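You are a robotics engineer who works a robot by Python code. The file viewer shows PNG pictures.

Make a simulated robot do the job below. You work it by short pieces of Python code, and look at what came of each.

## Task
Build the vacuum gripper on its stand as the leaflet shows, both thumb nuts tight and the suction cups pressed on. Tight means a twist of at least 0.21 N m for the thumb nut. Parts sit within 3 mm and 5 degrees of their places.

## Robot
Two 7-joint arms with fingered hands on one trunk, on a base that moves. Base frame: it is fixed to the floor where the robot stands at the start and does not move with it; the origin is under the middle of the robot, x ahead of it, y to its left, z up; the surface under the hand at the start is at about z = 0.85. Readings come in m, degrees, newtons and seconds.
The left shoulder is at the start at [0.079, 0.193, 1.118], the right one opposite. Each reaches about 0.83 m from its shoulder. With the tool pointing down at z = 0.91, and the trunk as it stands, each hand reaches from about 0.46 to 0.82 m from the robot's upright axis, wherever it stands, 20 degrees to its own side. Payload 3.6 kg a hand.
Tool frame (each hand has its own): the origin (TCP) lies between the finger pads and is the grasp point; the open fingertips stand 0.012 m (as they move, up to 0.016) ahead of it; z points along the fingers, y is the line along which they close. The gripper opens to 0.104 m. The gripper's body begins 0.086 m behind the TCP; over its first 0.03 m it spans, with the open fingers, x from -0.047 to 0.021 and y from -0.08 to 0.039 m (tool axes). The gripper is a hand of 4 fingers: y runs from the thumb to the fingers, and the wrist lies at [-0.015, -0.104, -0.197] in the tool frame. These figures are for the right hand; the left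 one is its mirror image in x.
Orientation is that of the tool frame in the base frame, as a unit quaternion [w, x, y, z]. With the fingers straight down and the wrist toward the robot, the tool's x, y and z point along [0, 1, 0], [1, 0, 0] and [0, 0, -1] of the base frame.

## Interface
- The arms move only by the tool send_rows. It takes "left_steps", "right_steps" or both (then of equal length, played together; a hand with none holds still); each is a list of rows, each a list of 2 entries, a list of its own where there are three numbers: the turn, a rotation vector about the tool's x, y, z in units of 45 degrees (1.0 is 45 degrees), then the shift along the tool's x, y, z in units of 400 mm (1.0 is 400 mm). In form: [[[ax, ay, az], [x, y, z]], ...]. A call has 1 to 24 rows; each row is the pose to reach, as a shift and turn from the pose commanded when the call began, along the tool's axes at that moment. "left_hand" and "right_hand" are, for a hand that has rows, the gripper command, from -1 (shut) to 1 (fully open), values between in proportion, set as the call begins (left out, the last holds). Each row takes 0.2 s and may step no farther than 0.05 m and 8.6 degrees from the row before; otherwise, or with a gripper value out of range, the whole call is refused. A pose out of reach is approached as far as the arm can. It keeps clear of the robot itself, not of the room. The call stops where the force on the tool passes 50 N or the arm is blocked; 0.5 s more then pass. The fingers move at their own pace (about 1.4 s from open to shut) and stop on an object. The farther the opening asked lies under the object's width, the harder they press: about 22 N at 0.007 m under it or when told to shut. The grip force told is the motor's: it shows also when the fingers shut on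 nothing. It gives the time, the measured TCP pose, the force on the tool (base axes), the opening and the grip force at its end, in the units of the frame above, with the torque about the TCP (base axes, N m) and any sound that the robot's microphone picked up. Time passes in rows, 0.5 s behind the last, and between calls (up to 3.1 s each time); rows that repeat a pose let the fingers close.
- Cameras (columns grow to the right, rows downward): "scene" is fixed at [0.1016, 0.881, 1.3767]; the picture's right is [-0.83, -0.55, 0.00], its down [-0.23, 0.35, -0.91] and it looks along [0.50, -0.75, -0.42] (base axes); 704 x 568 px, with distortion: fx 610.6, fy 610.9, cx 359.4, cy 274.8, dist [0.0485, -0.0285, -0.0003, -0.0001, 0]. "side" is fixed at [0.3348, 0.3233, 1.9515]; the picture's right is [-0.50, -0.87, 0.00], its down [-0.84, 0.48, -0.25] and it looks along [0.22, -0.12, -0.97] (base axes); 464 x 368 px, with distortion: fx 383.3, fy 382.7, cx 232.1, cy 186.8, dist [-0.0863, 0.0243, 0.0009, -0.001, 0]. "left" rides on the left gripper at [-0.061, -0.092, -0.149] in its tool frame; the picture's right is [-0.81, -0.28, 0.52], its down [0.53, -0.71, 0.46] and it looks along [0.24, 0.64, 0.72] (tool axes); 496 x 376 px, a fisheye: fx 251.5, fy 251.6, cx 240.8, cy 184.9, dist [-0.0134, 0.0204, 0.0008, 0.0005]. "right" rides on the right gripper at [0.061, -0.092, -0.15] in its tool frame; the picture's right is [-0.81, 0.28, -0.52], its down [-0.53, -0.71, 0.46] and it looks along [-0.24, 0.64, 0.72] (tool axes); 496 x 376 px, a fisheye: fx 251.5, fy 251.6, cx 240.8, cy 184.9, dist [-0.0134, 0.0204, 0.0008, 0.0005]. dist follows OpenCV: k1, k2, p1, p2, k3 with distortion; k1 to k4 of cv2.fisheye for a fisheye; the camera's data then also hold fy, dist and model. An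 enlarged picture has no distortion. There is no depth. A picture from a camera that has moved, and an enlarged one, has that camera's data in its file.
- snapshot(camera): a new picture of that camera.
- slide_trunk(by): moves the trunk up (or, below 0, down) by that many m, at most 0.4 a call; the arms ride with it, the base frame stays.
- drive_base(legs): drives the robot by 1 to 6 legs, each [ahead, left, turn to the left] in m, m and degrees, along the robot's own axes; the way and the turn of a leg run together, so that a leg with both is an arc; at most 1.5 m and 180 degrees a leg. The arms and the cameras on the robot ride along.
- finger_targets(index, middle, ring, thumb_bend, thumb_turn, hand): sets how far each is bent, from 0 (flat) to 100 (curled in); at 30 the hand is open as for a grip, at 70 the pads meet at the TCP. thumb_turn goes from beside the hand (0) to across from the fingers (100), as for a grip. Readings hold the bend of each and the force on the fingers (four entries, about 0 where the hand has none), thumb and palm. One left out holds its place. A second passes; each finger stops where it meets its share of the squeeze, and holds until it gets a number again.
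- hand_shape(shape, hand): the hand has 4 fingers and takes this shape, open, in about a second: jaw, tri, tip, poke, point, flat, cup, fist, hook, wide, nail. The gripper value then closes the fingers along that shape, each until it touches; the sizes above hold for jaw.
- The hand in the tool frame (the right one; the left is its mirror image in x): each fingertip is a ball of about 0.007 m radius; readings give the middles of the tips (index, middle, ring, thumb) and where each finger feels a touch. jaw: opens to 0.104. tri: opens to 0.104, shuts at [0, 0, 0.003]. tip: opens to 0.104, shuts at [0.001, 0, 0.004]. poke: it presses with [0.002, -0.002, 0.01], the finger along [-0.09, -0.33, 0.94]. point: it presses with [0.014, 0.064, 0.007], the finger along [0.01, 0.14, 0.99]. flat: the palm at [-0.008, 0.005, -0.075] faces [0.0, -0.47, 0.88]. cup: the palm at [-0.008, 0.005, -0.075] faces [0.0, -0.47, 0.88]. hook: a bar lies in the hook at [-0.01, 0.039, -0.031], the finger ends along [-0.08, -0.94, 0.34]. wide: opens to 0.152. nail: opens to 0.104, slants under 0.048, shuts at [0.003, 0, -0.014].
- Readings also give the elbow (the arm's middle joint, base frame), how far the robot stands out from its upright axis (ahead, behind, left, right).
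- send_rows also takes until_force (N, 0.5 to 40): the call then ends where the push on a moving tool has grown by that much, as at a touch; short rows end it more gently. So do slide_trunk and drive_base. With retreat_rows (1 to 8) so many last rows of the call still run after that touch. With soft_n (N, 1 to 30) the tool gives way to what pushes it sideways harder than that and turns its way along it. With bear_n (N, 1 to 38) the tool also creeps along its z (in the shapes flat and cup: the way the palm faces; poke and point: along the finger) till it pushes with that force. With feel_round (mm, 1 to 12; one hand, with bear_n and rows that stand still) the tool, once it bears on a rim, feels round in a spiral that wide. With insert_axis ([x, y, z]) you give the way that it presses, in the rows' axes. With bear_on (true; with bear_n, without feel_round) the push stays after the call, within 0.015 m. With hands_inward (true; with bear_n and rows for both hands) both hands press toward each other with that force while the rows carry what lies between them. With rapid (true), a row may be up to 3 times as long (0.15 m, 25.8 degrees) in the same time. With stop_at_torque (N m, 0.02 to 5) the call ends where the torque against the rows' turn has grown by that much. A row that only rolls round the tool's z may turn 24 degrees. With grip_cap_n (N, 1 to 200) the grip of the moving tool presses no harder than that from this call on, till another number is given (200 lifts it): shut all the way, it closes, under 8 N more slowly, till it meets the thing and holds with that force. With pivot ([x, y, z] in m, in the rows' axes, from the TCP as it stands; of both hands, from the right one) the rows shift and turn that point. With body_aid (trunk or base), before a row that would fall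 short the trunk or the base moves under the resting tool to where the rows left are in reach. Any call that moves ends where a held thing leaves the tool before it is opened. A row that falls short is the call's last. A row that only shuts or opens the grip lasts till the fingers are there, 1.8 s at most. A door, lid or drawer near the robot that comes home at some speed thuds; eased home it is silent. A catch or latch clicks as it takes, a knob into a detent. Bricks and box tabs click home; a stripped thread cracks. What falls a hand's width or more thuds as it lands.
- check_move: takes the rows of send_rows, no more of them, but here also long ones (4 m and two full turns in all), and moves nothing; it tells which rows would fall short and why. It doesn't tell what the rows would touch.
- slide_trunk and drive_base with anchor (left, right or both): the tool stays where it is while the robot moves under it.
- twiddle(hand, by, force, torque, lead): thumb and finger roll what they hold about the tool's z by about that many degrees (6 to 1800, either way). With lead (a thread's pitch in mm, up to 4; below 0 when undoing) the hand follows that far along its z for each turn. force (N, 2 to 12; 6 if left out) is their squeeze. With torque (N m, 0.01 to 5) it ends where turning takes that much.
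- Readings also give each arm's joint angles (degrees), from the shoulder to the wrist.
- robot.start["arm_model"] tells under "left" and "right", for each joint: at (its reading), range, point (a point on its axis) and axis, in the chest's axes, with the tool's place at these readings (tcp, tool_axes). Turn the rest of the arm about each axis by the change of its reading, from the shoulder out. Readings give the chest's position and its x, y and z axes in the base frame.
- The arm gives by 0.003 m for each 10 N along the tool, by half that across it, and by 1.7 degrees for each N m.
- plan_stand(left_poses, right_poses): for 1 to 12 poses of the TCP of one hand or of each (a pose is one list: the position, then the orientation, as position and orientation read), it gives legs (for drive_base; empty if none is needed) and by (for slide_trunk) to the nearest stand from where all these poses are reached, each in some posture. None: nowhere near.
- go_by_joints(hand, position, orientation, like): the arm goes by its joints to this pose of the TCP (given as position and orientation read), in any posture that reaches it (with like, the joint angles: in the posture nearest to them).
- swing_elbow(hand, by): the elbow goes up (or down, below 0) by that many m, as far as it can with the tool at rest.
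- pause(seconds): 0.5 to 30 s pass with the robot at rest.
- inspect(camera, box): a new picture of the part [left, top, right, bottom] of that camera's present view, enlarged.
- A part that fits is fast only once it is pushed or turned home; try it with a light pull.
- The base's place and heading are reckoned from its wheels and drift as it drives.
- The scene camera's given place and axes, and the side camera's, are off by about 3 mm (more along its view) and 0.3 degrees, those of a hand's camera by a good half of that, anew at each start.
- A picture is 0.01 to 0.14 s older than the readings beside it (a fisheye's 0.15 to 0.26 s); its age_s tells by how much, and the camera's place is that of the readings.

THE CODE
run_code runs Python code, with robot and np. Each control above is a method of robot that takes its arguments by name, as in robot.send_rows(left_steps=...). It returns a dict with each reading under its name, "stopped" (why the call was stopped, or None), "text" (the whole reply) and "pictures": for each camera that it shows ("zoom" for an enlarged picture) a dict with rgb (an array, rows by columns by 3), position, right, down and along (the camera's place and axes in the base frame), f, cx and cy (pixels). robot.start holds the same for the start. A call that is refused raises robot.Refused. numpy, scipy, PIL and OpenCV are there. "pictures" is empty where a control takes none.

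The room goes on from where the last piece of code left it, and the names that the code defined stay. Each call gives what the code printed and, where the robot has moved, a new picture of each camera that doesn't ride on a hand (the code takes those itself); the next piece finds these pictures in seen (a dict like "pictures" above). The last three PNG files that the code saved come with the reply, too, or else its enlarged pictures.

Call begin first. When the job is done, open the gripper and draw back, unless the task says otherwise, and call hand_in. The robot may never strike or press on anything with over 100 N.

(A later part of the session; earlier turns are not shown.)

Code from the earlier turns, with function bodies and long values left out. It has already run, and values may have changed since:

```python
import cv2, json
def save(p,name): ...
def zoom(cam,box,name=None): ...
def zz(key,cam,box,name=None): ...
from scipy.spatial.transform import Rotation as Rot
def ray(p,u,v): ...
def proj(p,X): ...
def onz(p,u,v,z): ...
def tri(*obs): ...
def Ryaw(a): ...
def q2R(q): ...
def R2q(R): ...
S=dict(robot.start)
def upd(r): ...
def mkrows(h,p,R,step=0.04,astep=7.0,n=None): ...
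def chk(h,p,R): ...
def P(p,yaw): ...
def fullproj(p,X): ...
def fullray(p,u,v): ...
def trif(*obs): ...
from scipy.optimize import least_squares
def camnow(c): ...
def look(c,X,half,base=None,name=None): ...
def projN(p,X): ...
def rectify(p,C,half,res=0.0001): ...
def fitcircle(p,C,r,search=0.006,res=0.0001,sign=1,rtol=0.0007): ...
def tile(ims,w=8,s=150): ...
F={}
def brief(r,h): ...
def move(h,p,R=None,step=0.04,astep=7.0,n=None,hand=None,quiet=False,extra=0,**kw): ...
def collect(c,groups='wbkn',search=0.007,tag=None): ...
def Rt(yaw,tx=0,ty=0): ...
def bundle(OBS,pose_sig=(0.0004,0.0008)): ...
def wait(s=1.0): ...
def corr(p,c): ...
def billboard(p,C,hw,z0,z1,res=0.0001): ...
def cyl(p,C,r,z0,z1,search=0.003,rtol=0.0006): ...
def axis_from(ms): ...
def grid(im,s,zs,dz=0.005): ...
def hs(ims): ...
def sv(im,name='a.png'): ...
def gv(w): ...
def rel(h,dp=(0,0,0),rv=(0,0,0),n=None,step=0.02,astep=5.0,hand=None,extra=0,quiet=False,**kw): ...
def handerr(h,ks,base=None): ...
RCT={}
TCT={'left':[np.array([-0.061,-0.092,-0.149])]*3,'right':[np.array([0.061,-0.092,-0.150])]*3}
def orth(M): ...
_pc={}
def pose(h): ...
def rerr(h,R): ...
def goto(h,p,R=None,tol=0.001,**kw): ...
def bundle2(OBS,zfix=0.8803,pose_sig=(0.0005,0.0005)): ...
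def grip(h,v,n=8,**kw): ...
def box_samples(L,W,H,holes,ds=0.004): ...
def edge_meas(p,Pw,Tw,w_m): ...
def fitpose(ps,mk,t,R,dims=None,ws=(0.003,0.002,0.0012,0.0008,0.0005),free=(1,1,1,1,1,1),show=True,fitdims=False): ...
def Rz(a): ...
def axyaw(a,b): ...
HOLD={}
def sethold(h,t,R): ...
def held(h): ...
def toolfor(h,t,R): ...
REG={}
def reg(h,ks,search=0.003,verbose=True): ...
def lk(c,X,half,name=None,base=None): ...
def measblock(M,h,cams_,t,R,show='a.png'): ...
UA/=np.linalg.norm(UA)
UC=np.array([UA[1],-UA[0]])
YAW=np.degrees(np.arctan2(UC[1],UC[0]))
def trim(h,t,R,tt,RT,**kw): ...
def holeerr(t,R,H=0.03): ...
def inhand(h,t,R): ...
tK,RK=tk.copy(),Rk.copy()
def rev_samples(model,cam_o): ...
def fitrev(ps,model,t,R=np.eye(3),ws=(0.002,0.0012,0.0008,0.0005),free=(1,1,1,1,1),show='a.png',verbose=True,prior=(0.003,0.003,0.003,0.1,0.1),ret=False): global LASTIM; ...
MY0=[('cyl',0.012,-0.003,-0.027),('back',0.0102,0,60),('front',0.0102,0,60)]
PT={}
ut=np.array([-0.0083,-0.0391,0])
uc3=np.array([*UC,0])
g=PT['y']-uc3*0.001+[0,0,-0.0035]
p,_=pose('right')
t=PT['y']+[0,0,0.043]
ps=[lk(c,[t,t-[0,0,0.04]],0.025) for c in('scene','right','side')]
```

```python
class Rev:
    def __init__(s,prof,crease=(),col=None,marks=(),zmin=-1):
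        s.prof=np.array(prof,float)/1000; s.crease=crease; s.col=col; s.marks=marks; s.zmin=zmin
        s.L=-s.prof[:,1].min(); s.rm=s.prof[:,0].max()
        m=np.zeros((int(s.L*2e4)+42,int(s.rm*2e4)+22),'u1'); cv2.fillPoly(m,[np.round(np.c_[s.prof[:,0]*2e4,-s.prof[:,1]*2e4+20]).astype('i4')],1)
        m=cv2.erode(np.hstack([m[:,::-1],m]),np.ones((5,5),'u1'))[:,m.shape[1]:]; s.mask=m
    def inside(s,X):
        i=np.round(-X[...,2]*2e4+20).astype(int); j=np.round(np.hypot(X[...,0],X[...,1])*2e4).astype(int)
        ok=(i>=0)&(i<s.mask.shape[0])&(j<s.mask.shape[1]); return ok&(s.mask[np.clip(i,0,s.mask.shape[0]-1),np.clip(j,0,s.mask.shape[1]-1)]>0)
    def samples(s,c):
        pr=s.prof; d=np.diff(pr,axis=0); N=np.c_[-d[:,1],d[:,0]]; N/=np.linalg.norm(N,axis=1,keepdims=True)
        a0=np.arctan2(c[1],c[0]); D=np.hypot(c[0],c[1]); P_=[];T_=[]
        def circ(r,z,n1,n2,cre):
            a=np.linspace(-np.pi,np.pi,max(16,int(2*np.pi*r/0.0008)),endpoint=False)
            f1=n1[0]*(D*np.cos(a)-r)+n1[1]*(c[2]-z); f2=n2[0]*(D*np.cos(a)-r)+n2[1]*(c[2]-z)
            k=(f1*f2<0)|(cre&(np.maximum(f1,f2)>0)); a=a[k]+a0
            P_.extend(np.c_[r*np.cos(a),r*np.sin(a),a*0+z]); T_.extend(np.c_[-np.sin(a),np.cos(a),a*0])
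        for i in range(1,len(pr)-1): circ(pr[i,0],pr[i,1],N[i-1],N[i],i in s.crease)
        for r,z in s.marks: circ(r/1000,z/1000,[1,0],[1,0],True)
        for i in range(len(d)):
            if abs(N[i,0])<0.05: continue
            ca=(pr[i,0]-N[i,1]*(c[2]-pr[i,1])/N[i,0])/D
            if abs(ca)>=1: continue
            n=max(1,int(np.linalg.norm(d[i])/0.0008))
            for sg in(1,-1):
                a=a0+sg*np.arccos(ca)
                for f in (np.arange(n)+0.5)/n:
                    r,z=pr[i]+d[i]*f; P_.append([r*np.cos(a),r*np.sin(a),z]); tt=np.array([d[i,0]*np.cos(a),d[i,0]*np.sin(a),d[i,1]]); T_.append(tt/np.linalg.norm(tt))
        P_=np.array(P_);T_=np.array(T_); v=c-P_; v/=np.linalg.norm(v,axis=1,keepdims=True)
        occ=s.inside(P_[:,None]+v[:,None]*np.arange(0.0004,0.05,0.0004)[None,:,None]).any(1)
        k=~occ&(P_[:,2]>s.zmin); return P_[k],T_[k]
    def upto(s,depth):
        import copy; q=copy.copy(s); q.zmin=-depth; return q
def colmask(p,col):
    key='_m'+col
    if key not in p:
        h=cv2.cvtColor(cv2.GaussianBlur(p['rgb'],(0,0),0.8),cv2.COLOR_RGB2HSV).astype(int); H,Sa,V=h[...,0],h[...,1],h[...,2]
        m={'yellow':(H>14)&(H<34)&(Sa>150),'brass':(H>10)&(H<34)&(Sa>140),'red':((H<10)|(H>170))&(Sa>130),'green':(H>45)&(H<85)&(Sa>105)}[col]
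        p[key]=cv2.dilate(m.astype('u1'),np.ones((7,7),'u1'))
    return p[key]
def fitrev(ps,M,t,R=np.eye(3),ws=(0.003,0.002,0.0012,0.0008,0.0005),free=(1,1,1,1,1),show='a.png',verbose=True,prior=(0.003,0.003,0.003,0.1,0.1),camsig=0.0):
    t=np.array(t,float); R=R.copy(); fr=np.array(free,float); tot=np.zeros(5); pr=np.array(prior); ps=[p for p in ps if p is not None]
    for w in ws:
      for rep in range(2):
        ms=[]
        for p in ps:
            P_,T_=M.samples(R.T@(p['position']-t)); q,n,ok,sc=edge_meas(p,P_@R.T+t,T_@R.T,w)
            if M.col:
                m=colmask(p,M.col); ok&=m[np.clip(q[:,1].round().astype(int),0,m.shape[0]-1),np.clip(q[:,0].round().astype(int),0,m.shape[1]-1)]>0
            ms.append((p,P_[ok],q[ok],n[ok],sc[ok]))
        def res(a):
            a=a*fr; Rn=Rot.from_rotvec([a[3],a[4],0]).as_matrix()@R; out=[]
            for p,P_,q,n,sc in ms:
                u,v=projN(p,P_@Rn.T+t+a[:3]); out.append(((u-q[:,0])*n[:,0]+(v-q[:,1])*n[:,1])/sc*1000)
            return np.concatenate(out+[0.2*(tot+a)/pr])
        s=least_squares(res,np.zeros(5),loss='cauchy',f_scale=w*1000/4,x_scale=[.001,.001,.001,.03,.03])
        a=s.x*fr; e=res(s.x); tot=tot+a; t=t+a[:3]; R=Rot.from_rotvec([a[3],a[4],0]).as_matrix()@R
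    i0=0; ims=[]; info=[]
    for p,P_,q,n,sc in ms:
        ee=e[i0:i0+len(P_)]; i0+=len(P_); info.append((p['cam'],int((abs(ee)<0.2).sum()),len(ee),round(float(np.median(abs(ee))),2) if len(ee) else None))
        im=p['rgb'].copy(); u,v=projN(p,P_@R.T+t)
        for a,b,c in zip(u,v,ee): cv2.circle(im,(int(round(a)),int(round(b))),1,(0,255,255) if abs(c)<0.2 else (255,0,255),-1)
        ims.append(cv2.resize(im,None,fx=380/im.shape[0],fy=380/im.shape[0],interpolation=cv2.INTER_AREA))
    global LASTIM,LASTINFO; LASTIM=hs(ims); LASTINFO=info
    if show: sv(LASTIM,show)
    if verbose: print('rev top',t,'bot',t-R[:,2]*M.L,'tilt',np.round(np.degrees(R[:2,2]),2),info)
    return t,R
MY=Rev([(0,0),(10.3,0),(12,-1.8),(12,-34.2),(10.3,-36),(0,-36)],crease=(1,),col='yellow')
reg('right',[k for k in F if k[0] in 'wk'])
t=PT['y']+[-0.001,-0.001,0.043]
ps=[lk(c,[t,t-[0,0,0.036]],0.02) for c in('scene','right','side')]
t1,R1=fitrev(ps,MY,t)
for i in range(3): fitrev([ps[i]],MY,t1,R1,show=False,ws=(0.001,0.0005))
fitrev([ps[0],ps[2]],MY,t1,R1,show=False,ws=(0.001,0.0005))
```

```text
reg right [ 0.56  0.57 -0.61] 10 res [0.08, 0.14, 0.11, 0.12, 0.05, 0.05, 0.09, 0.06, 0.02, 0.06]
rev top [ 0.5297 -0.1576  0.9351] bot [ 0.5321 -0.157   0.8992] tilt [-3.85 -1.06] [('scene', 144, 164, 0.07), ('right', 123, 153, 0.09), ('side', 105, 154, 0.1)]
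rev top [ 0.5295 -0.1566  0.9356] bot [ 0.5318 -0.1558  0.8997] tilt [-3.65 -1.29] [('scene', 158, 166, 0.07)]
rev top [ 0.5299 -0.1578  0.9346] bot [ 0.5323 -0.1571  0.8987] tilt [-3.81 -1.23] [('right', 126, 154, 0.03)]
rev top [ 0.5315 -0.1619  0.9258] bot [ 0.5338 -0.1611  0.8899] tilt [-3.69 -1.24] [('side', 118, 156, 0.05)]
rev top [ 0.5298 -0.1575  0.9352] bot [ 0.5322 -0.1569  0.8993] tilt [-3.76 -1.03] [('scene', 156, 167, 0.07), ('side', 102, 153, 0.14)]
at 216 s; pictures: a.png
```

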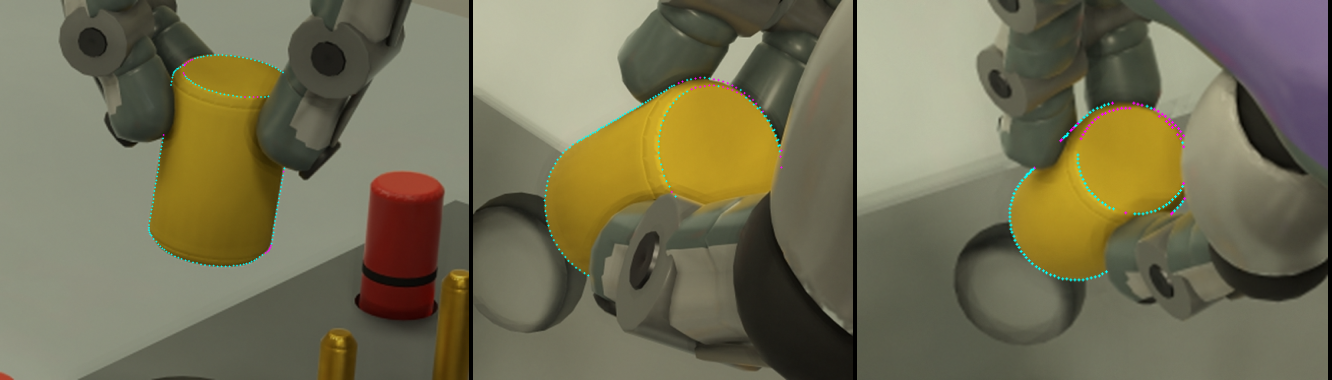

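```python
def upright(R):
    a=R[:,2]; ax=np.cross(a,[0,0,1.]); s=np.linalg.norm(ax)
    return Rot.from_rotvec(ax/max(s,1e-12)*np.arcsin(min(1,s))).as_matrix()
def tool_upright(h,top,yaw=None):
    t,R=held(h); Rt_=upright(R)@pose(h)[1]
    if yaw is not None:
        y=Rt_[:,1]; Rt_=Rz(yaw-np.degrees(np.arctan2(y[1],y[0])))@Rt_
    return np.array(top)-Rt_@HOLD[h][0],Rt_
STATIC=['w','k']
def measrev(h,M,cams_=('scene','side'),usehand=True,t=None,R=None,show='a.png',regkeys=None,half=0.018,**kw):
    if t is None: t,R=held(h)
    cs=list(cams_)+([h] if usehand else [])
    if usehand: reg(h,regkeys or [k for k in F if k[0] in STATIC],verbose=False)
    ps=[lk(c,[t,t-R[:,2]*M.L],half) for c in cs]
    t,R=fitrev(ps,M,t,R,show=show,**kw); sethold(h,t,R); return t,R
def alignrev(h,M,hole,gap,its=3,tol=0.0003,**kw):
    """bring the part's bottom over hole (xyz), gap above"""
    top=np.array(hole)+[0,0,gap+M.L]
    for i in range(its):
        t,R=measrev(h,M,**kw); bot=t-R[:,2]*M.L; e=bot-hole; tl=np.degrees(np.hypot(*R[:2,2]))
        print('   bottom err',np.round(e*1000,2),'tilt %.2f'%tl)
        if (np.hypot(*e[:2])<tol and tl<0.8) or i==its-1: break
        trim(h,t,R,top,upright(R)@R,n=2,quiet=True); wait(0.8)
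    return t,R
sethold('right',t1,R1)
rel('right',[0,0,0.115],step=0.03,quiet=True)
hole=F['kC'][0]
pt,Rt_=tool_upright('right',hole+[0,0,0.005+MY.L],YAW)
move('right',[pt[0],pt[1],1.047],Rt_,step=0.035); move('right',pt+[0,0,0.01],Rt_,step=0.025); goto('right',pt,Rt_)
t1,R1=alignrev('right',MY,hole,0.003)
```

```text
right t=219.9 stop=None p=[0.5937 0.0889 1.0448] F=[-0.2, 0.5, 0.0] T=[0.04, 0.02, -0.02] w=0.0151 gf=8.1 err 2.7mm 0.19deg
right t=221.1 stop=None p=[0.5961 0.0884 0.9759] F=[-0.7, 0.6, -0.4] T=[0.0, -0.01, 0.0] w=0.0148 gf=10.2 err 2.1mm 0.31deg
right t=224.4 stop=None p=[0.595  0.091  0.9663] F=[0.6, -0.3, 0.1] T=[-0.04, 0.04, 0.02] w=0.015 gf=10.6 perr [-0.2  0.1  0.4] rerr [ 0.44  0.07 -0.33]
rev top [0.5932 0.0882 0.9699] bot [0.592  0.0882 0.9339] tilt [ 1.89 -0.13] [('scene', 139, 165, 0.09), ('side', 45, 47, 0.1), ('right', 125, 154, 0.08)]
   bottom err [-1.18 -1.36  5.53] tilt 1.89
rev top [0.5927 0.0899 0.9679] bot [0.5926 0.0897 0.9319] tilt [0.12 0.38] [('scene', 147, 161, 0.09), ('side', 42, 48, 0.05), ('right', 128, 153, 0.06)]
   bottom err [-0.59  0.06  3.55] tilt 0.40
rev top [0.5933 0.0907 0.9669] bot [0.5934 0.0903 0.9309] tilt [-0.13  0.61] [('scene', 144, 163, 0.09), ('side', 50, 50, 0.09), ('right', 133, 152, 0.11)]
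   bottom err [0.23 0.7  2.58] tilt 0.62
at 227 s; pictures: scene, side, a.png
```

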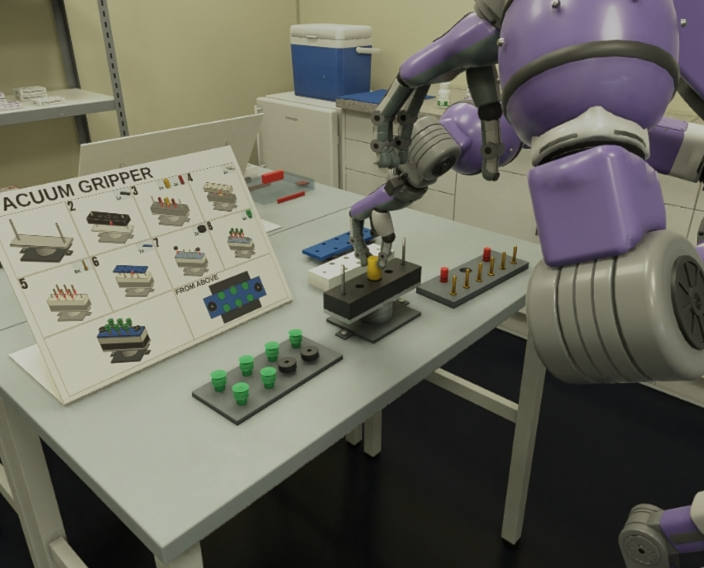

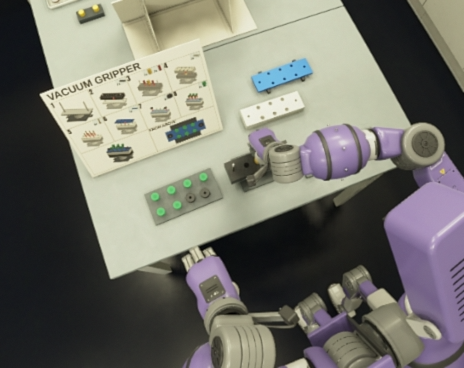

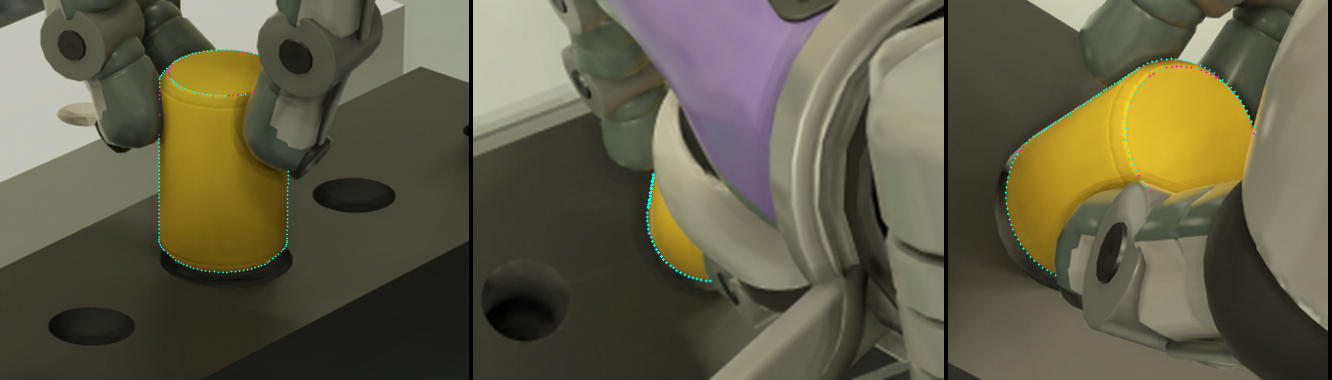

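```python
r=rel('right',[-0.0001,-0.0004,-0.0245],n=20,until_force=5); wait(0.6); print(brief(S,'right'),S['right_finger forces'])
t1,R1=measrev('right',MY.upto(0.012),cams_=('scene',)); print('top above block',t1[2]-hole[2])
```

```text
right t=231.3 stop=None p=[0.5945 0.0906 0.9404] F=[0.4, 0.4, 2.0] T=[-0.02, -0.03, -0.01] w=0.0145 gf=8.5
t=231.9 stop=None p=[0.5943 0.0908 0.9404] F=[0.4, 0.9, 2.9] T=[0.05, -0.05, 0.0] w=0.0145 gf=12.3 [9.8, 6.2, 0.0, 0.1, 11.2, 0.0]
rev top [0.5932 0.0899 0.9441] bot [0.5929 0.0896 0.9081] tilt [0.49 0.43] [('scene', 57, 70, 0.06), ('right', 68, 93, 0.08)]
top above block 0.01579399778279833
at 232 s; pictures: scene, side, a.png
```

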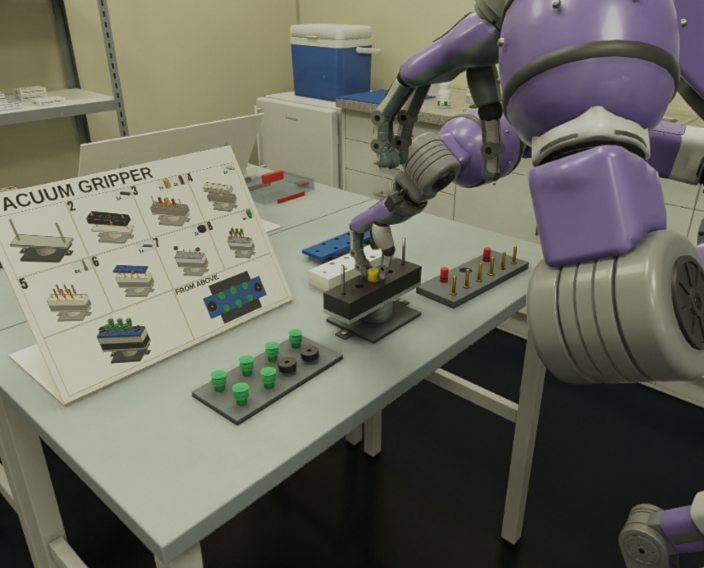

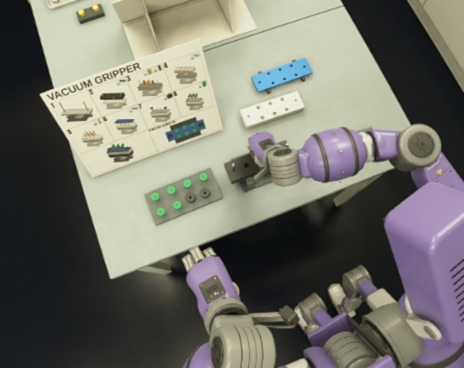

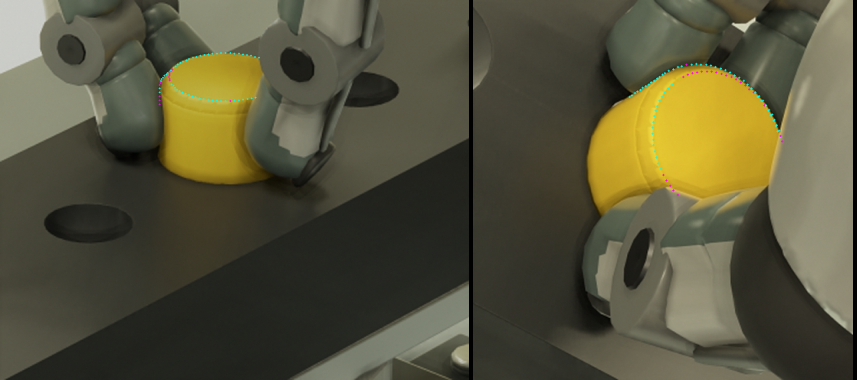

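```python
rel('right',[0,0,0.001],n=1,quiet=True)
grip('right',gv(0.036),n=4)
rel('right',[0,0,0.10],step=0.02); wait(0.6)
ps=[lk(c,[t1,t1-[0,0,0.02]],0.02) for c in('scene',)]
t1,R1=fitrev(ps,MY.upto(0.014),t1,free=(1,1,1,0,0),prior=(0.0002,0.0002,0.003,.1,.1)); print(t1[2]-hole[2])
def pickrev(h,top,depth,wopen,cap,yaw=None,yoff=0.0,lift=0.043,zc=0.0035,hover=0.02):
    yaw=YAW if yaw is None else yaw
    g=np.array(top)+Ryaw(yaw)@[0,yoff,0]+[0,0,-depth+zc]
    p,_=pose(h); move(h,[g[0],g[1],max(p[2],g[2]+0.06)],yaw,hand=gv(wopen),quiet=True)
    goto(h,g+[0,0,hover],yaw)
    return g
g=pickrev('right',PT['r0'],0.007,0.028,10,yoff=-0.001)
STATIC=['w','k']; F.pop('kC')
reg('right',[k for k in F if k[0] in 'wk'])
MR=Rev([(0,0),(6.3,0),(7.5,-1.3),(7.5,-34.7),(6.3,-36),(0,-36)],crease=(1,),col='red')
ps=[lk(c,[PT['r0'],PT['r0']-[0,0,0.03]],0.018) for c in('scene','right','side')]
t,R=fitrev(ps,MR.upto(0.026),PT['r0'],free=(1,1,1,0,0),show='b.png')
```

```text
right t=234.7 stop=None p=[0.5941 0.0908 0.9403] F=[-0.1, -0.2, 0.1] T=[0.0, -0.03, 0.05] w=0.0368 gf=0.0 ff [0.0, 0.0, 0.0, 0.1, 0.0, 0.1]
right t=236.2 stop=None p=[0.5958 0.0914 1.0407] F=[0.7, 0.1, 0.3] T=[-0.02, -0.02, 0.0] w=0.0371 gf=0.0
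rev top [0.5923 0.0899 0.9409] bot [0.5923 0.0899 0.9049] tilt [0. 0.] [('scene', 101, 119, 0.08)]
0.012504366585559201
right t=238.3 stop=None p=[ 0.5476 -0.085   1.0384] F=[-0.3, 0.8, -0.1] T=[0.02, 0.02, 0.02] w=0.0299 gf=0.1 err 3.6mm 0.40deg
right t=239.7 stop=None p=[ 0.5453 -0.0912  0.91  ] F=[0.2, -0.1, -0.1] T=[-0.02, 0.01, 0.01] w=0.03 gf=0.0 err 3.3mm 0.53deg
right t=241.8 stop=None p=[ 0.5461 -0.0883  0.909 ] F=[-0.2, 0.1, -0.3] T=[0.0, -0.01, 0.03] w=0.03 gf=0.0 perr [ 0.1 -1.2  0.9] rerr [-0.08  0.28 -0.13]
reg right [-0.71  1.78 -1.86] 10 res [0.18, 0.16, 0.08, 0.1, 0.04, 0.05, 0.09, 0.05, 0.02, 0.06]
rev top [ 0.5472 -0.0885  0.8916] bot [ 0.5472 -0.0885  0.8556] tilt [0. 0.] [('scene', 74, 116, 0.13), ('right', 78, 109, 0.1), ('side', 93, 115, 0.09)]
at 242 s; pictures: scene, side, a.png, b.png
```

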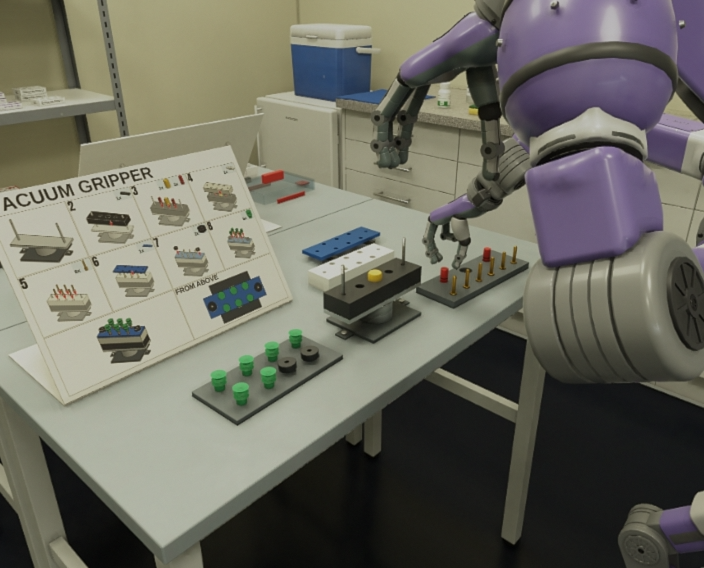

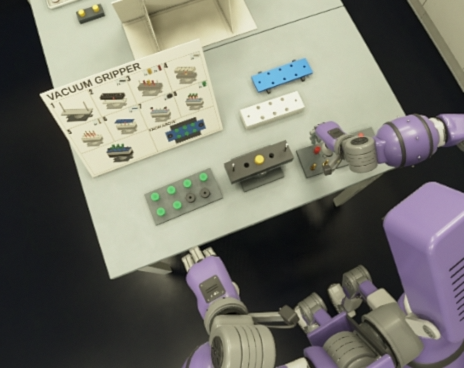

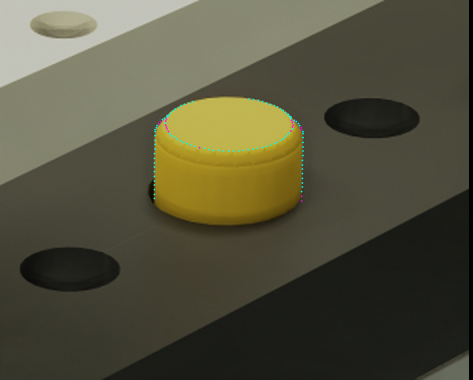

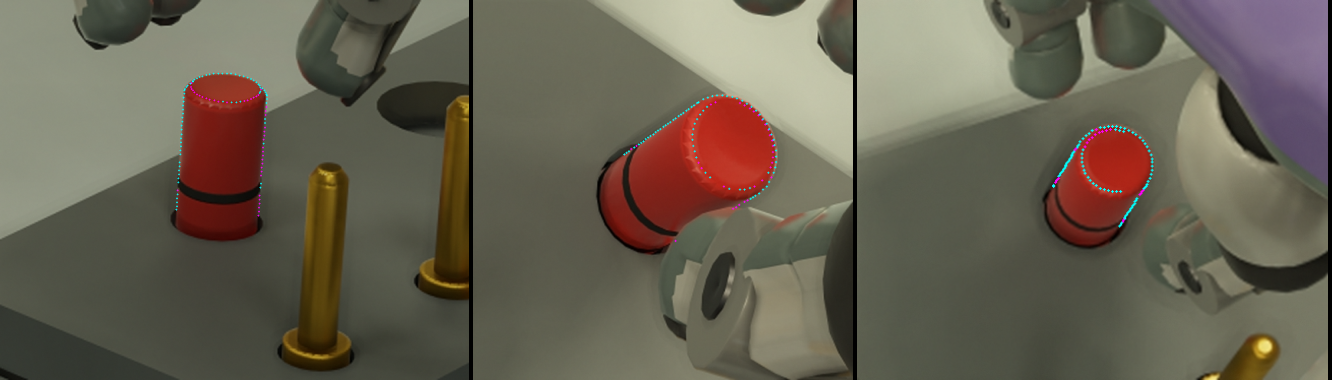

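```python
_pose0=pose
def pose(h):
    key=(S['t'],h)
    if key not in _pc:
        p=robot.snapshot(camera=h)['pictures'][h]
        R=orth(np.array([p['right'],p['down'],p['along']]).T)@RCT[h].T; pr=np.array(S[h+'_position'],float)
        TCT[h].append(R.T@(p['position']-pr)); pc=p['position']-R@np.mean(TCT[h],0); _pc[key]=((pr+pc)/2,R,pc)
    v=_pc[key]
    if h in REG and REG[h][0]==S['t'] and len(v)>2: return v[2]+REG[h][1],v[1].copy()
    return v[0].copy(),v[1].copy()
_pc.clear(); print(pose('right')[0],np.mean(TCT['right'],0),np.mean(TCT['left'],0))
PT['r0']=t.copy()
def takerev(h,top,depth,cap,yoff=0.0,xoff=0.0,zc=0.0035,lift=0.043):
    p,Rt_=pose(h); g=np.array(top)+Rt_@[xoff,yoff,0]+[0,0,-depth+zc]
    d=g-p; rel(h,[d[0],d[1],d[2]*0.3],n=2,quiet=True); r=rel(h,[0,0,d[2]*0.7],n=5,until_force=5,quiet=True)
    if r['stopped']: return False
    grip(h,-1,n=6,grip_cap_n=cap); print(S[h+'_fingertips'])
    sethold(h,np.array(top),np.eye(3))
    r=rel(h,[0,0,0.016],n=8,until_force=8,quiet=True)
    if r['stopped']: return False
    rel(h,[0,0,lift-0.016],n=4,quiet=True); wait(0.8); return True
ok=takerev('right',PT['r0'],0.006,10,yoff=0.0015)
t,R=measrev('right',MR.upto(0.03)); print(HOLD['right'][0])
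ps=[lk(c,[t,t-[0,0,0.04]],0.02) for c in('scene','right')]
sv(hs([grid(*billboard(p,t,0.012,t[2]-0.05,t[2]+0.008)[:3]) for p in ps]),'b.png')
```

```text
[ 0.5455 -0.088   0.9079] [ 0.0614 -0.0929 -0.1495] [-0.0612 -0.0913 -0.1492]
right t=246.4 stop=None p=[ 0.5487 -0.0899  0.8902] F=[-0.1, -0.8, 0.5] T=[0.01, -0.01, -0.02] w=0.0068 gf=7.3 ff [2.5, 5.1, 0.1, 0.0, 6.9, 0.1]
[[0.0092, 0.0097, 0.0043], [-0.0083, 0.0083, 0.0043], [-0.0252, -0.0054, -0.0648], [0.0007, -0.0131, 0.0023]]
rev top [ 0.5459 -0.0883  0.9342] bot [ 0.547  -0.091   0.8983] tilt [-1.77  4.3 ] [('scene', 61, 71, 0.11), ('side', 22, 59, 0.27), ('right', 40, 78, 0.19)]
[ 0.0004 -0.0006 -0.0015]
at 251 s; pictures: scene, side, a.png, b.png
```

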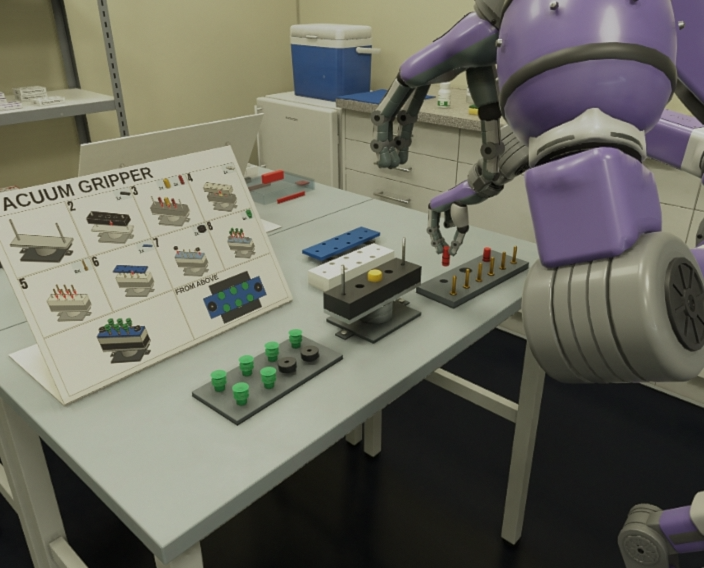

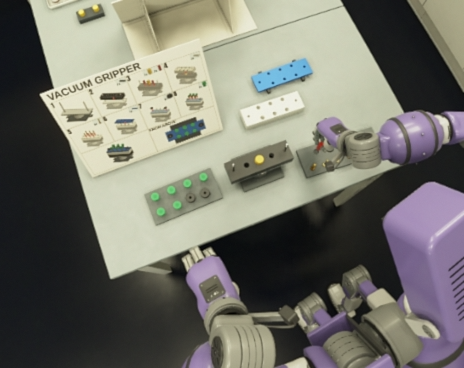

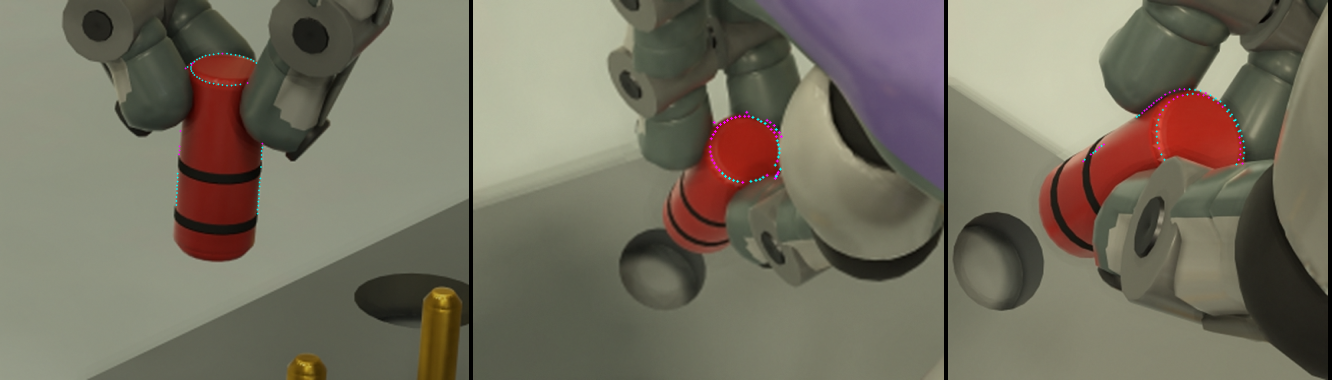

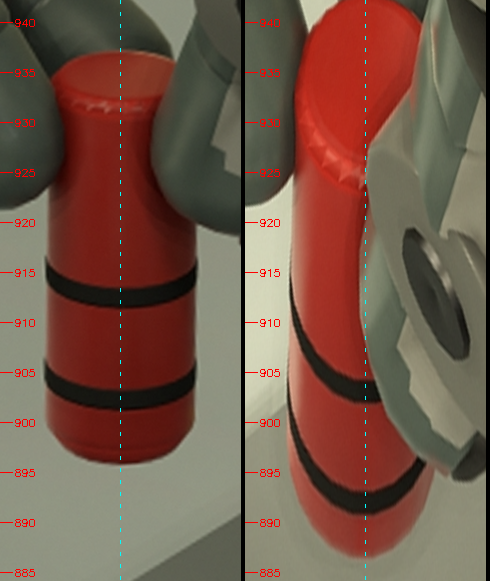

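```python
MR=Rev([(0,0),(6.3,0),(7.45,-1.3),(7.45,-34.5),(6.0,-36),(0,-36)],crease=(),col='red',marks=[(7.6,-18.05),(7.6,-19.95),(7.6,-28.05),(7.6,-29.95)])
t,R=measrev('right',MR,t=np.array([0.5459,-0.0883,0.9342]),R=np.eye(3),ws=(0.002,0.0012,0.0008,0.0005)); print(HOLD['right'][0])
t,R=measrev('right',MR,ws=(0.001,0.0008,0.0005))
```

```text
rev top [ 0.5454 -0.0884  0.9347] bot [ 0.5457 -0.0876  0.8987] tilt [-0.55 -1.3 ] [('scene', 177, 191, 0.06), ('side', 106, 122, 0.1), ('right', 70, 115, 0.17)]
[ 0.0002 -0.0011 -0.0019]
rev top [ 0.5454 -0.0884  0.9347] bot [ 0.5457 -0.0876  0.8987] tilt [-0.54 -1.3 ] [('scene', 178, 191, 0.06), ('side', 101, 124, 0.1), ('right', 72, 117, 0.17)]
at 251 s; pictures: a.png
```

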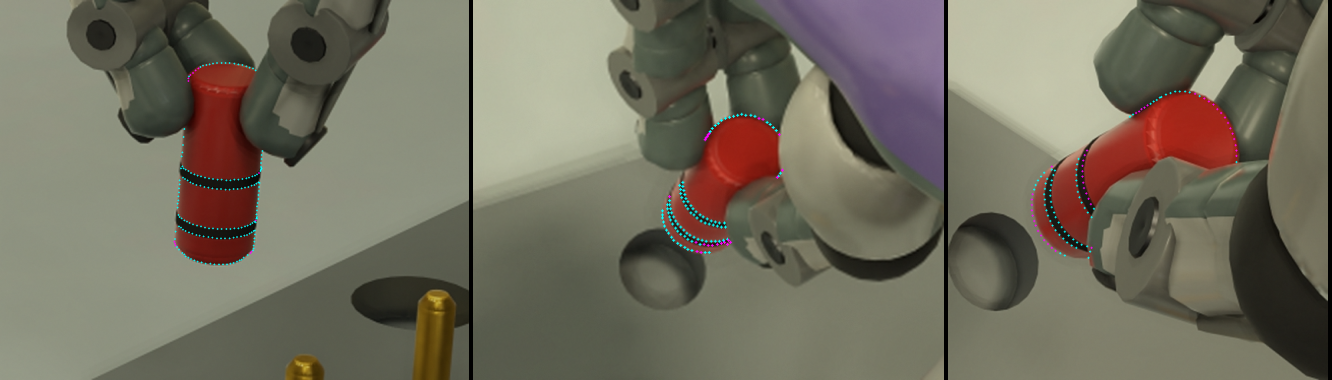

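```python
def carry(h,M,hole,zhigh=1.047,gap=0.005,yaw=None):
    yaw=YAW if yaw is None else yaw
    p,_=pose(h); rel(h,[0,0,zhigh-p[2]],step=0.03,quiet=True)
    pt,Rt_=tool_upright(h,np.array(hole)+[0,0,gap+M.L],yaw)
    move(h,[pt[0],pt[1],zhigh],Rt_,step=0.035,quiet=True); wait(0.5)
    r=move(h,pt+[0,0,0.004],Rt_,step=0.015,quiet=True,until_force=6); wait(0.8)
    return r
hole=F['kA'][0].copy()
carry('right',MR,hole)
t1,R1=alignrev('right',MR,hole,0.003,tol=0.0006,regkeys=[k for k in F if k[0]=='w']+['kB'])
```

```text
rev top [0.6004 0.1286 0.9745] bot [0.5997 0.1296 0.9385] tilt [ 1.1  -1.49] [('scene', 122, 148, 0.06), ('side', 6, 14, 0.35), ('right', 160, 176, 0.06)]
   bottom err [ 1.27  2.32 10.19] tilt 1.85
rev top [0.5986 0.1272 0.9676] bot [0.5981 0.1258 0.9316] tilt [0.64 2.29] [('scene', 153, 173, 0.06), ('side', 0, 0, None), ('right', 153, 163, 0.06)]
   bottom err [-0.3  -1.46  3.27] tilt 2.38
rev top [0.5986 0.1283 0.9668] bot [0.5987 0.128  0.9308] tilt [-0.12  0.46] [('scene', 162, 177, 0.03), ('side', 0, 0, None), ('right', 158, 167, 0.06)]
   bottom err [0.26 0.78 2.45] tilt 0.48
at 262 s; pictures: scene, side, a.png
```

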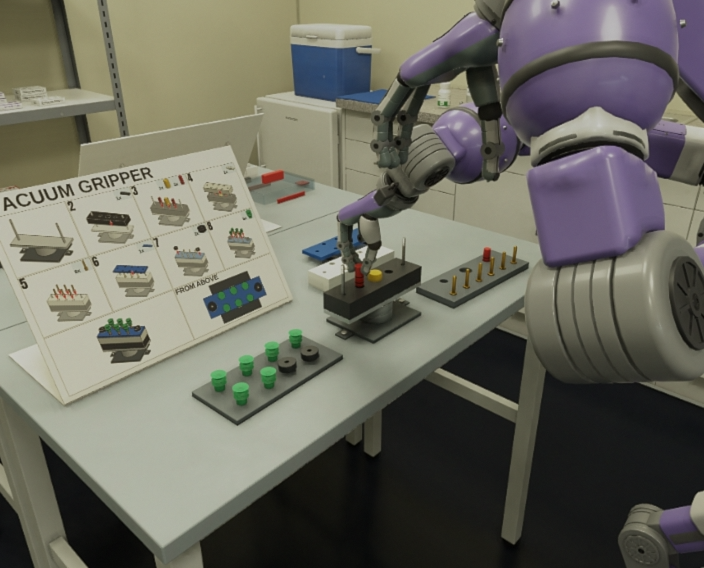

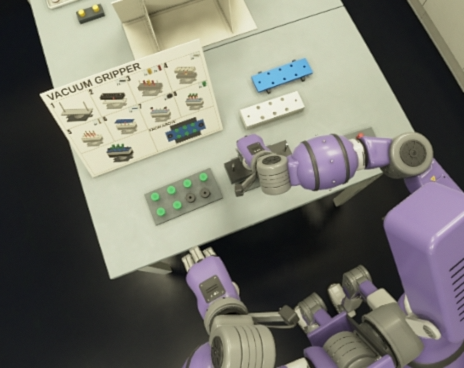

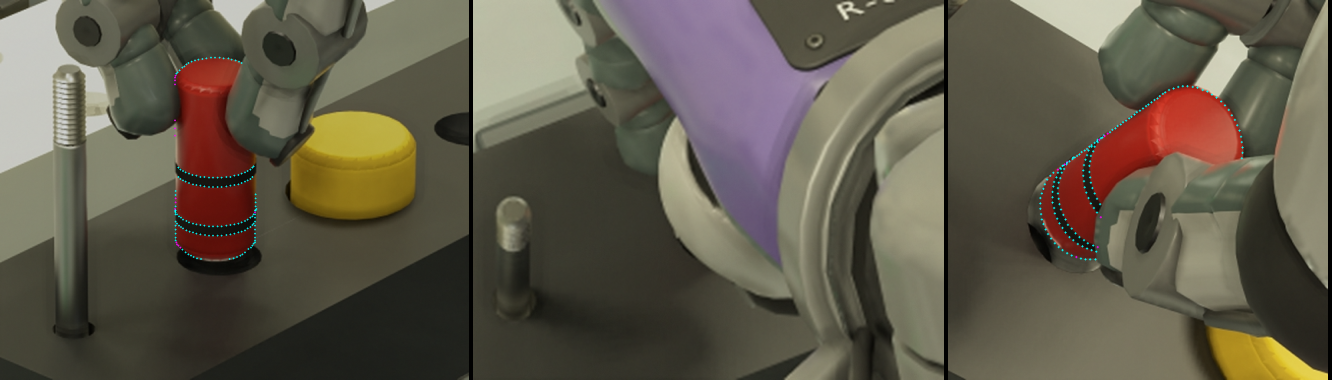

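```python
p,_=pose('right'); print(p)
r=rel('right',[-0.0001,-0.0004,0.9420-p[2]],n=20,until_force=5); wait(0.6); print(brief(S,'right'),S['right_finger forces'])
t1,R1=measrev('right',MR.upto(0.012),cams_=('scene',),regkeys=[k for k in F if k[0]=='w']+['kB']); print('top above block',t1[2]-hole[2])
```

```text
[0.5994 0.1281 0.9653]
right t=265.8 stop=None p=[0.5975 0.1257 0.9415] F=[-0.3, -1.1, 0.8] T=[-0.03, -0.01, -0.01] w=0.0069 gf=10.2
t=266.4 stop=None p=[0.5975 0.1257 0.9415] F=[-1.1, -1.3, 0.0] T=[-0.01, 0.04, -0.02] w=0.0069 gf=9.8 [4.1, 10.6, 0.0, 0.0, 9.6, 0.0]
rev top [0.5983 0.1267 0.9434] bot [0.5976 0.1297 0.9076] tilt [ 1.1  -4.76] [('scene', 26, 30, 0.06), ('right', 36, 40, 0.06)]
top above block 0.015093527171025078
at 266 s; pictures: scene, side, a.png
```

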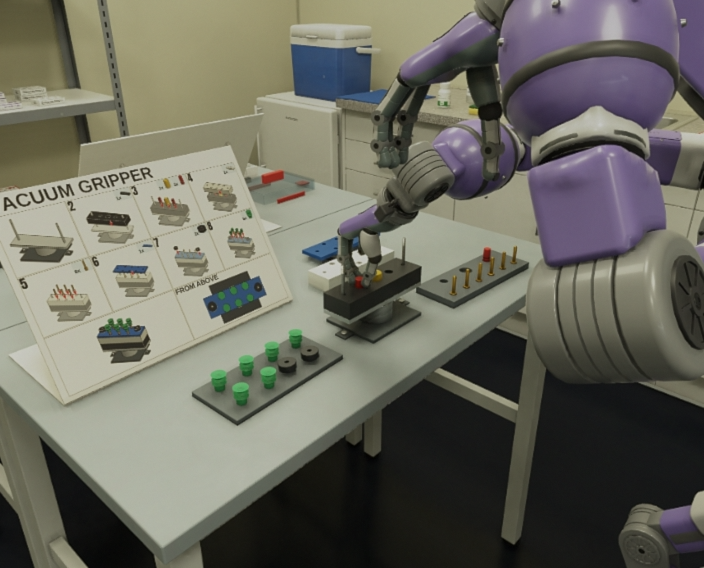

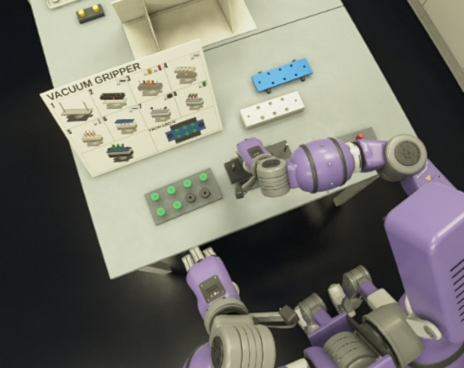

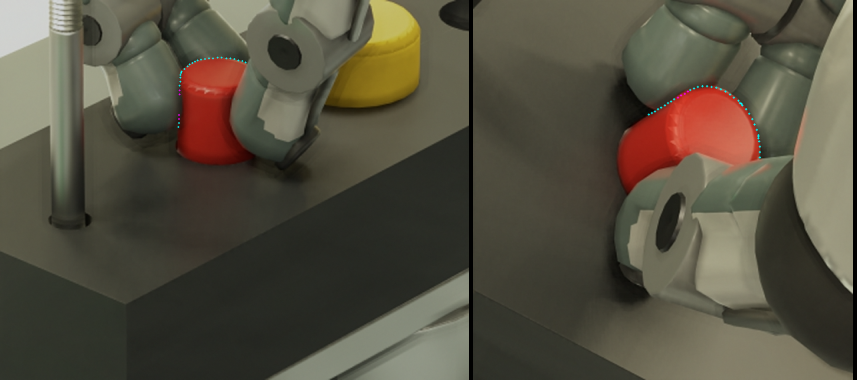

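```python
grip('right',gv(0.026),n=4)
rel('right',[0,0,0.10],step=0.02,quiet=True); wait(0.6)
def standing(M,xy,ztop,depth=0.011,show='a.png'):
    t=np.array([*xy[:2],ztop]); ps=[lk(c,[t,t-[0,0,0.015]],0.02) for c in('scene','side')]
    return fitrev(ps,M.upto(depth),t,free=(1,1,1,0,0),prior=(0.0003,0.0003,0.003,.1,.1),show=show)[0]
t=standing(MR,hole,0.941); print('proud',t[2]-hole[2])
PT['r1']=2*PT['y']-PT['r0']
g=pickrev('right',PT['r1'],0.007,0.028,10,yoff=0.0015)
reg('right',[k for k in F if k[0] in 'wb'])
ps=[lk(c,[PT['r1'],PT['r1']-[0,0,0.03]],0.018) for c in('scene','right','side')]
PT['r1'],R=fitrev(ps,MR.upto(0.026),PT['r1'],free=(1,1,1,0,0),show='b.png',ws=(0.002,0.001,0.0005))
ok=takerev('right',PT['r1'],0.006,10,yoff=0.0015); print(ok)
t,R=measrev('right',MR,show='c.png',regkeys=[k for k in F if k[0] in 'wb']); print(HOLD['right'][0])
```

```text
right t=268.2 stop=None p=[0.5976 0.126  0.9415] F=[0.2, 0.2, 0.0] T=[0.0, -0.02, 0.0] w=0.0261 gf=0.1 ff [0.1, 0.0, 0.0, 0.0, 0.0, 0.0]
rev top [0.5984 0.1274 0.9405] bot [0.5984 0.1274 0.9045] tilt [0. 0.] [('scene', 53, 53, 0.03), ('side', 52, 53, 0.05)]
proud 0.012151325298052185
right t=276.2 stop=None p=[ 0.5196 -0.2262  0.9081] F=[0.7, 1.1, 0.2] T=[0.0, 0.0, 0.04] w=0.0273 gf=0.0 perr [-0.2 -0.6  0.4] rerr [-0.01  0.11  0.14]
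reg right [-0.31  0.63 -1.34] 16 res [0.05, 0.09, 0.02, 0.05, 0.07, 0.02, 0.03, 0.06, 0.14, 0.07, 0.08, 0.04, 0.03, 0.06, 0.02, 0.04]
rev top [ 0.5185 -0.226   0.8914] bot [ 0.5185 -0.226   0.8554] tilt [0. 0.] [('scene', 112, 143, 0.07), ('right', 94, 103, 0.08), ('side', 109, 150, 0.1)]
right t=280.7 stop=None p=[ 0.5223 -0.2264  0.8911] F=[-1.2, 0.0, 0.0] T=[-0.02, 0.02, -0.01] w=0.0073 gf=7.0 ff [2.4, 3.8, 0.0, 0.1, 7.2, 0.0]
[[0.0089, 0.013, 0.0037], [-0.0087, 0.0112, 0.0038], [-0.0251, -0.0049, -0.064], [0.0012, -0.011, 0.0025]]
True
rev top [ 0.5242 -0.2257  0.9345] bot [ 0.5185 -0.2252  0.899 ] tilt [ 9.08 -0.83] [('scene', 163, 169, 0.03), ('side', 118, 142, 0.05), ('right', 45, 108, 0.25)]
[ 0.0001  0.0031 -0.002 ]
at 285 s; pictures: scene, side, a.png, b.png, c.png
```

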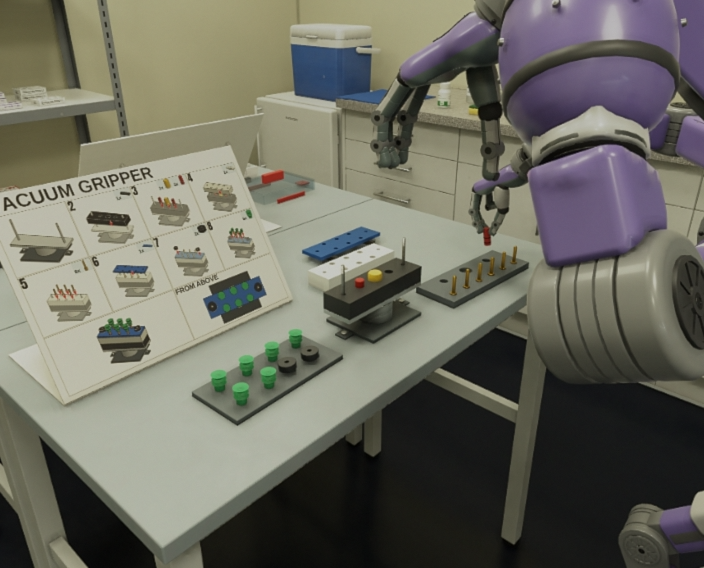

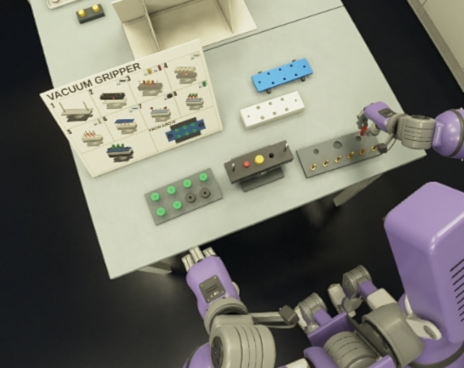

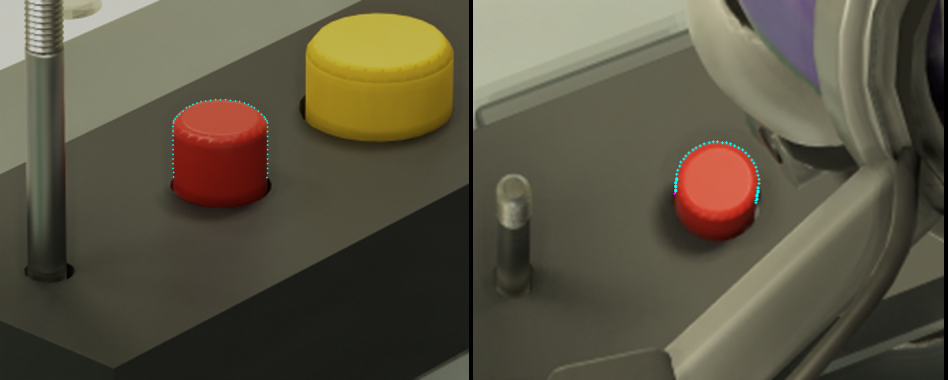

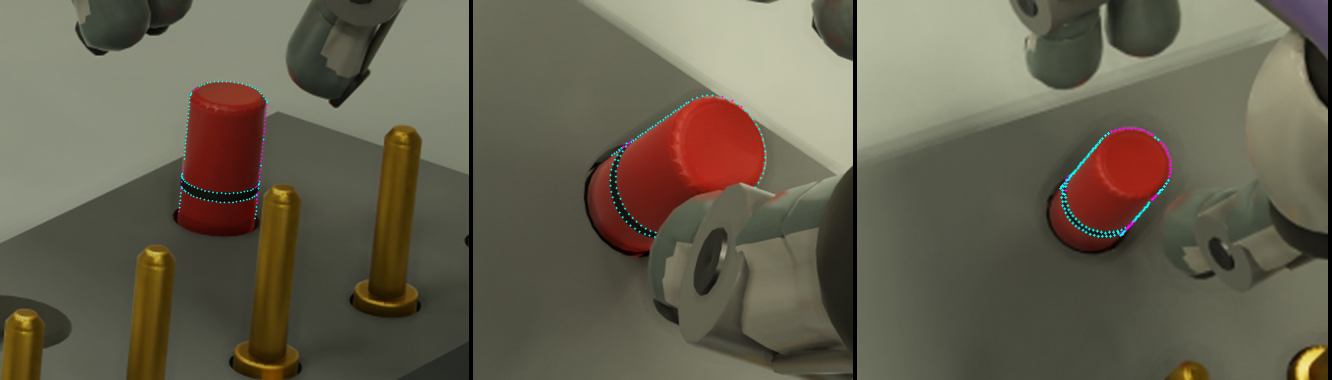

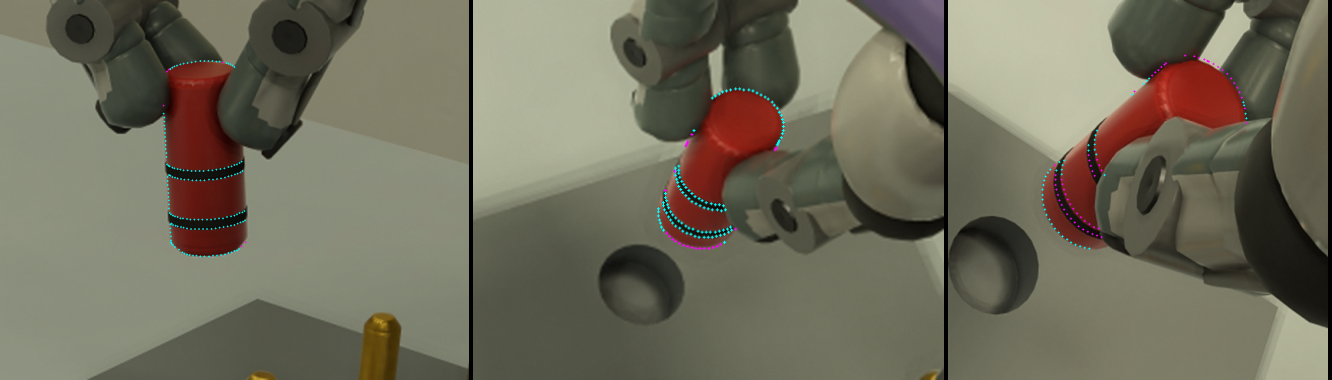

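```python
hole=F['kB'][0].copy(); F.pop('kA')
r=carry('right',MR,hole); print(r['stopped'],S['right_joint angles'])
WK=[k for k in F if k[0] in 'wb']
t1,R1=alignrev('right',MR,hole,0.003,tol=0.0006,regkeys=WK,cams_=('scene',))
p=lk('scene',[hole+[0,0,0.05]],0.07,'b.png')
```

```text
None [125.5, 11.8, -90.9, 95.1, 47.8, -90.5, 91.8]
rev top [0.5903 0.0512 0.9727] bot [0.5916 0.0516 0.9367] tilt [-2.1  -0.69] [('scene', 147, 167, 0.06), ('right', 142, 148, 0.06)]
   bottom err [ 3.66 -0.38  8.35] tilt 2.21
rev top [0.5868 0.0518 0.9676] bot [0.5868 0.0516 0.9316] tilt [0.06 0.32] [('scene', 165, 181, 0.06), ('right', 145, 163, 0.08)]
   bottom err [-1.11 -0.37  3.29] tilt 0.33
rev top [0.5887 0.0515 0.9676] bot [0.5888 0.0513 0.9316] tilt [-0.09  0.18] [('scene', 168, 185, 0.06), ('right', 150, 161, 0.06)]
   bottom err [ 0.85 -0.63  3.29] tilt 0.20
at 296 s; pictures: scene, side, a.png, b.png
```

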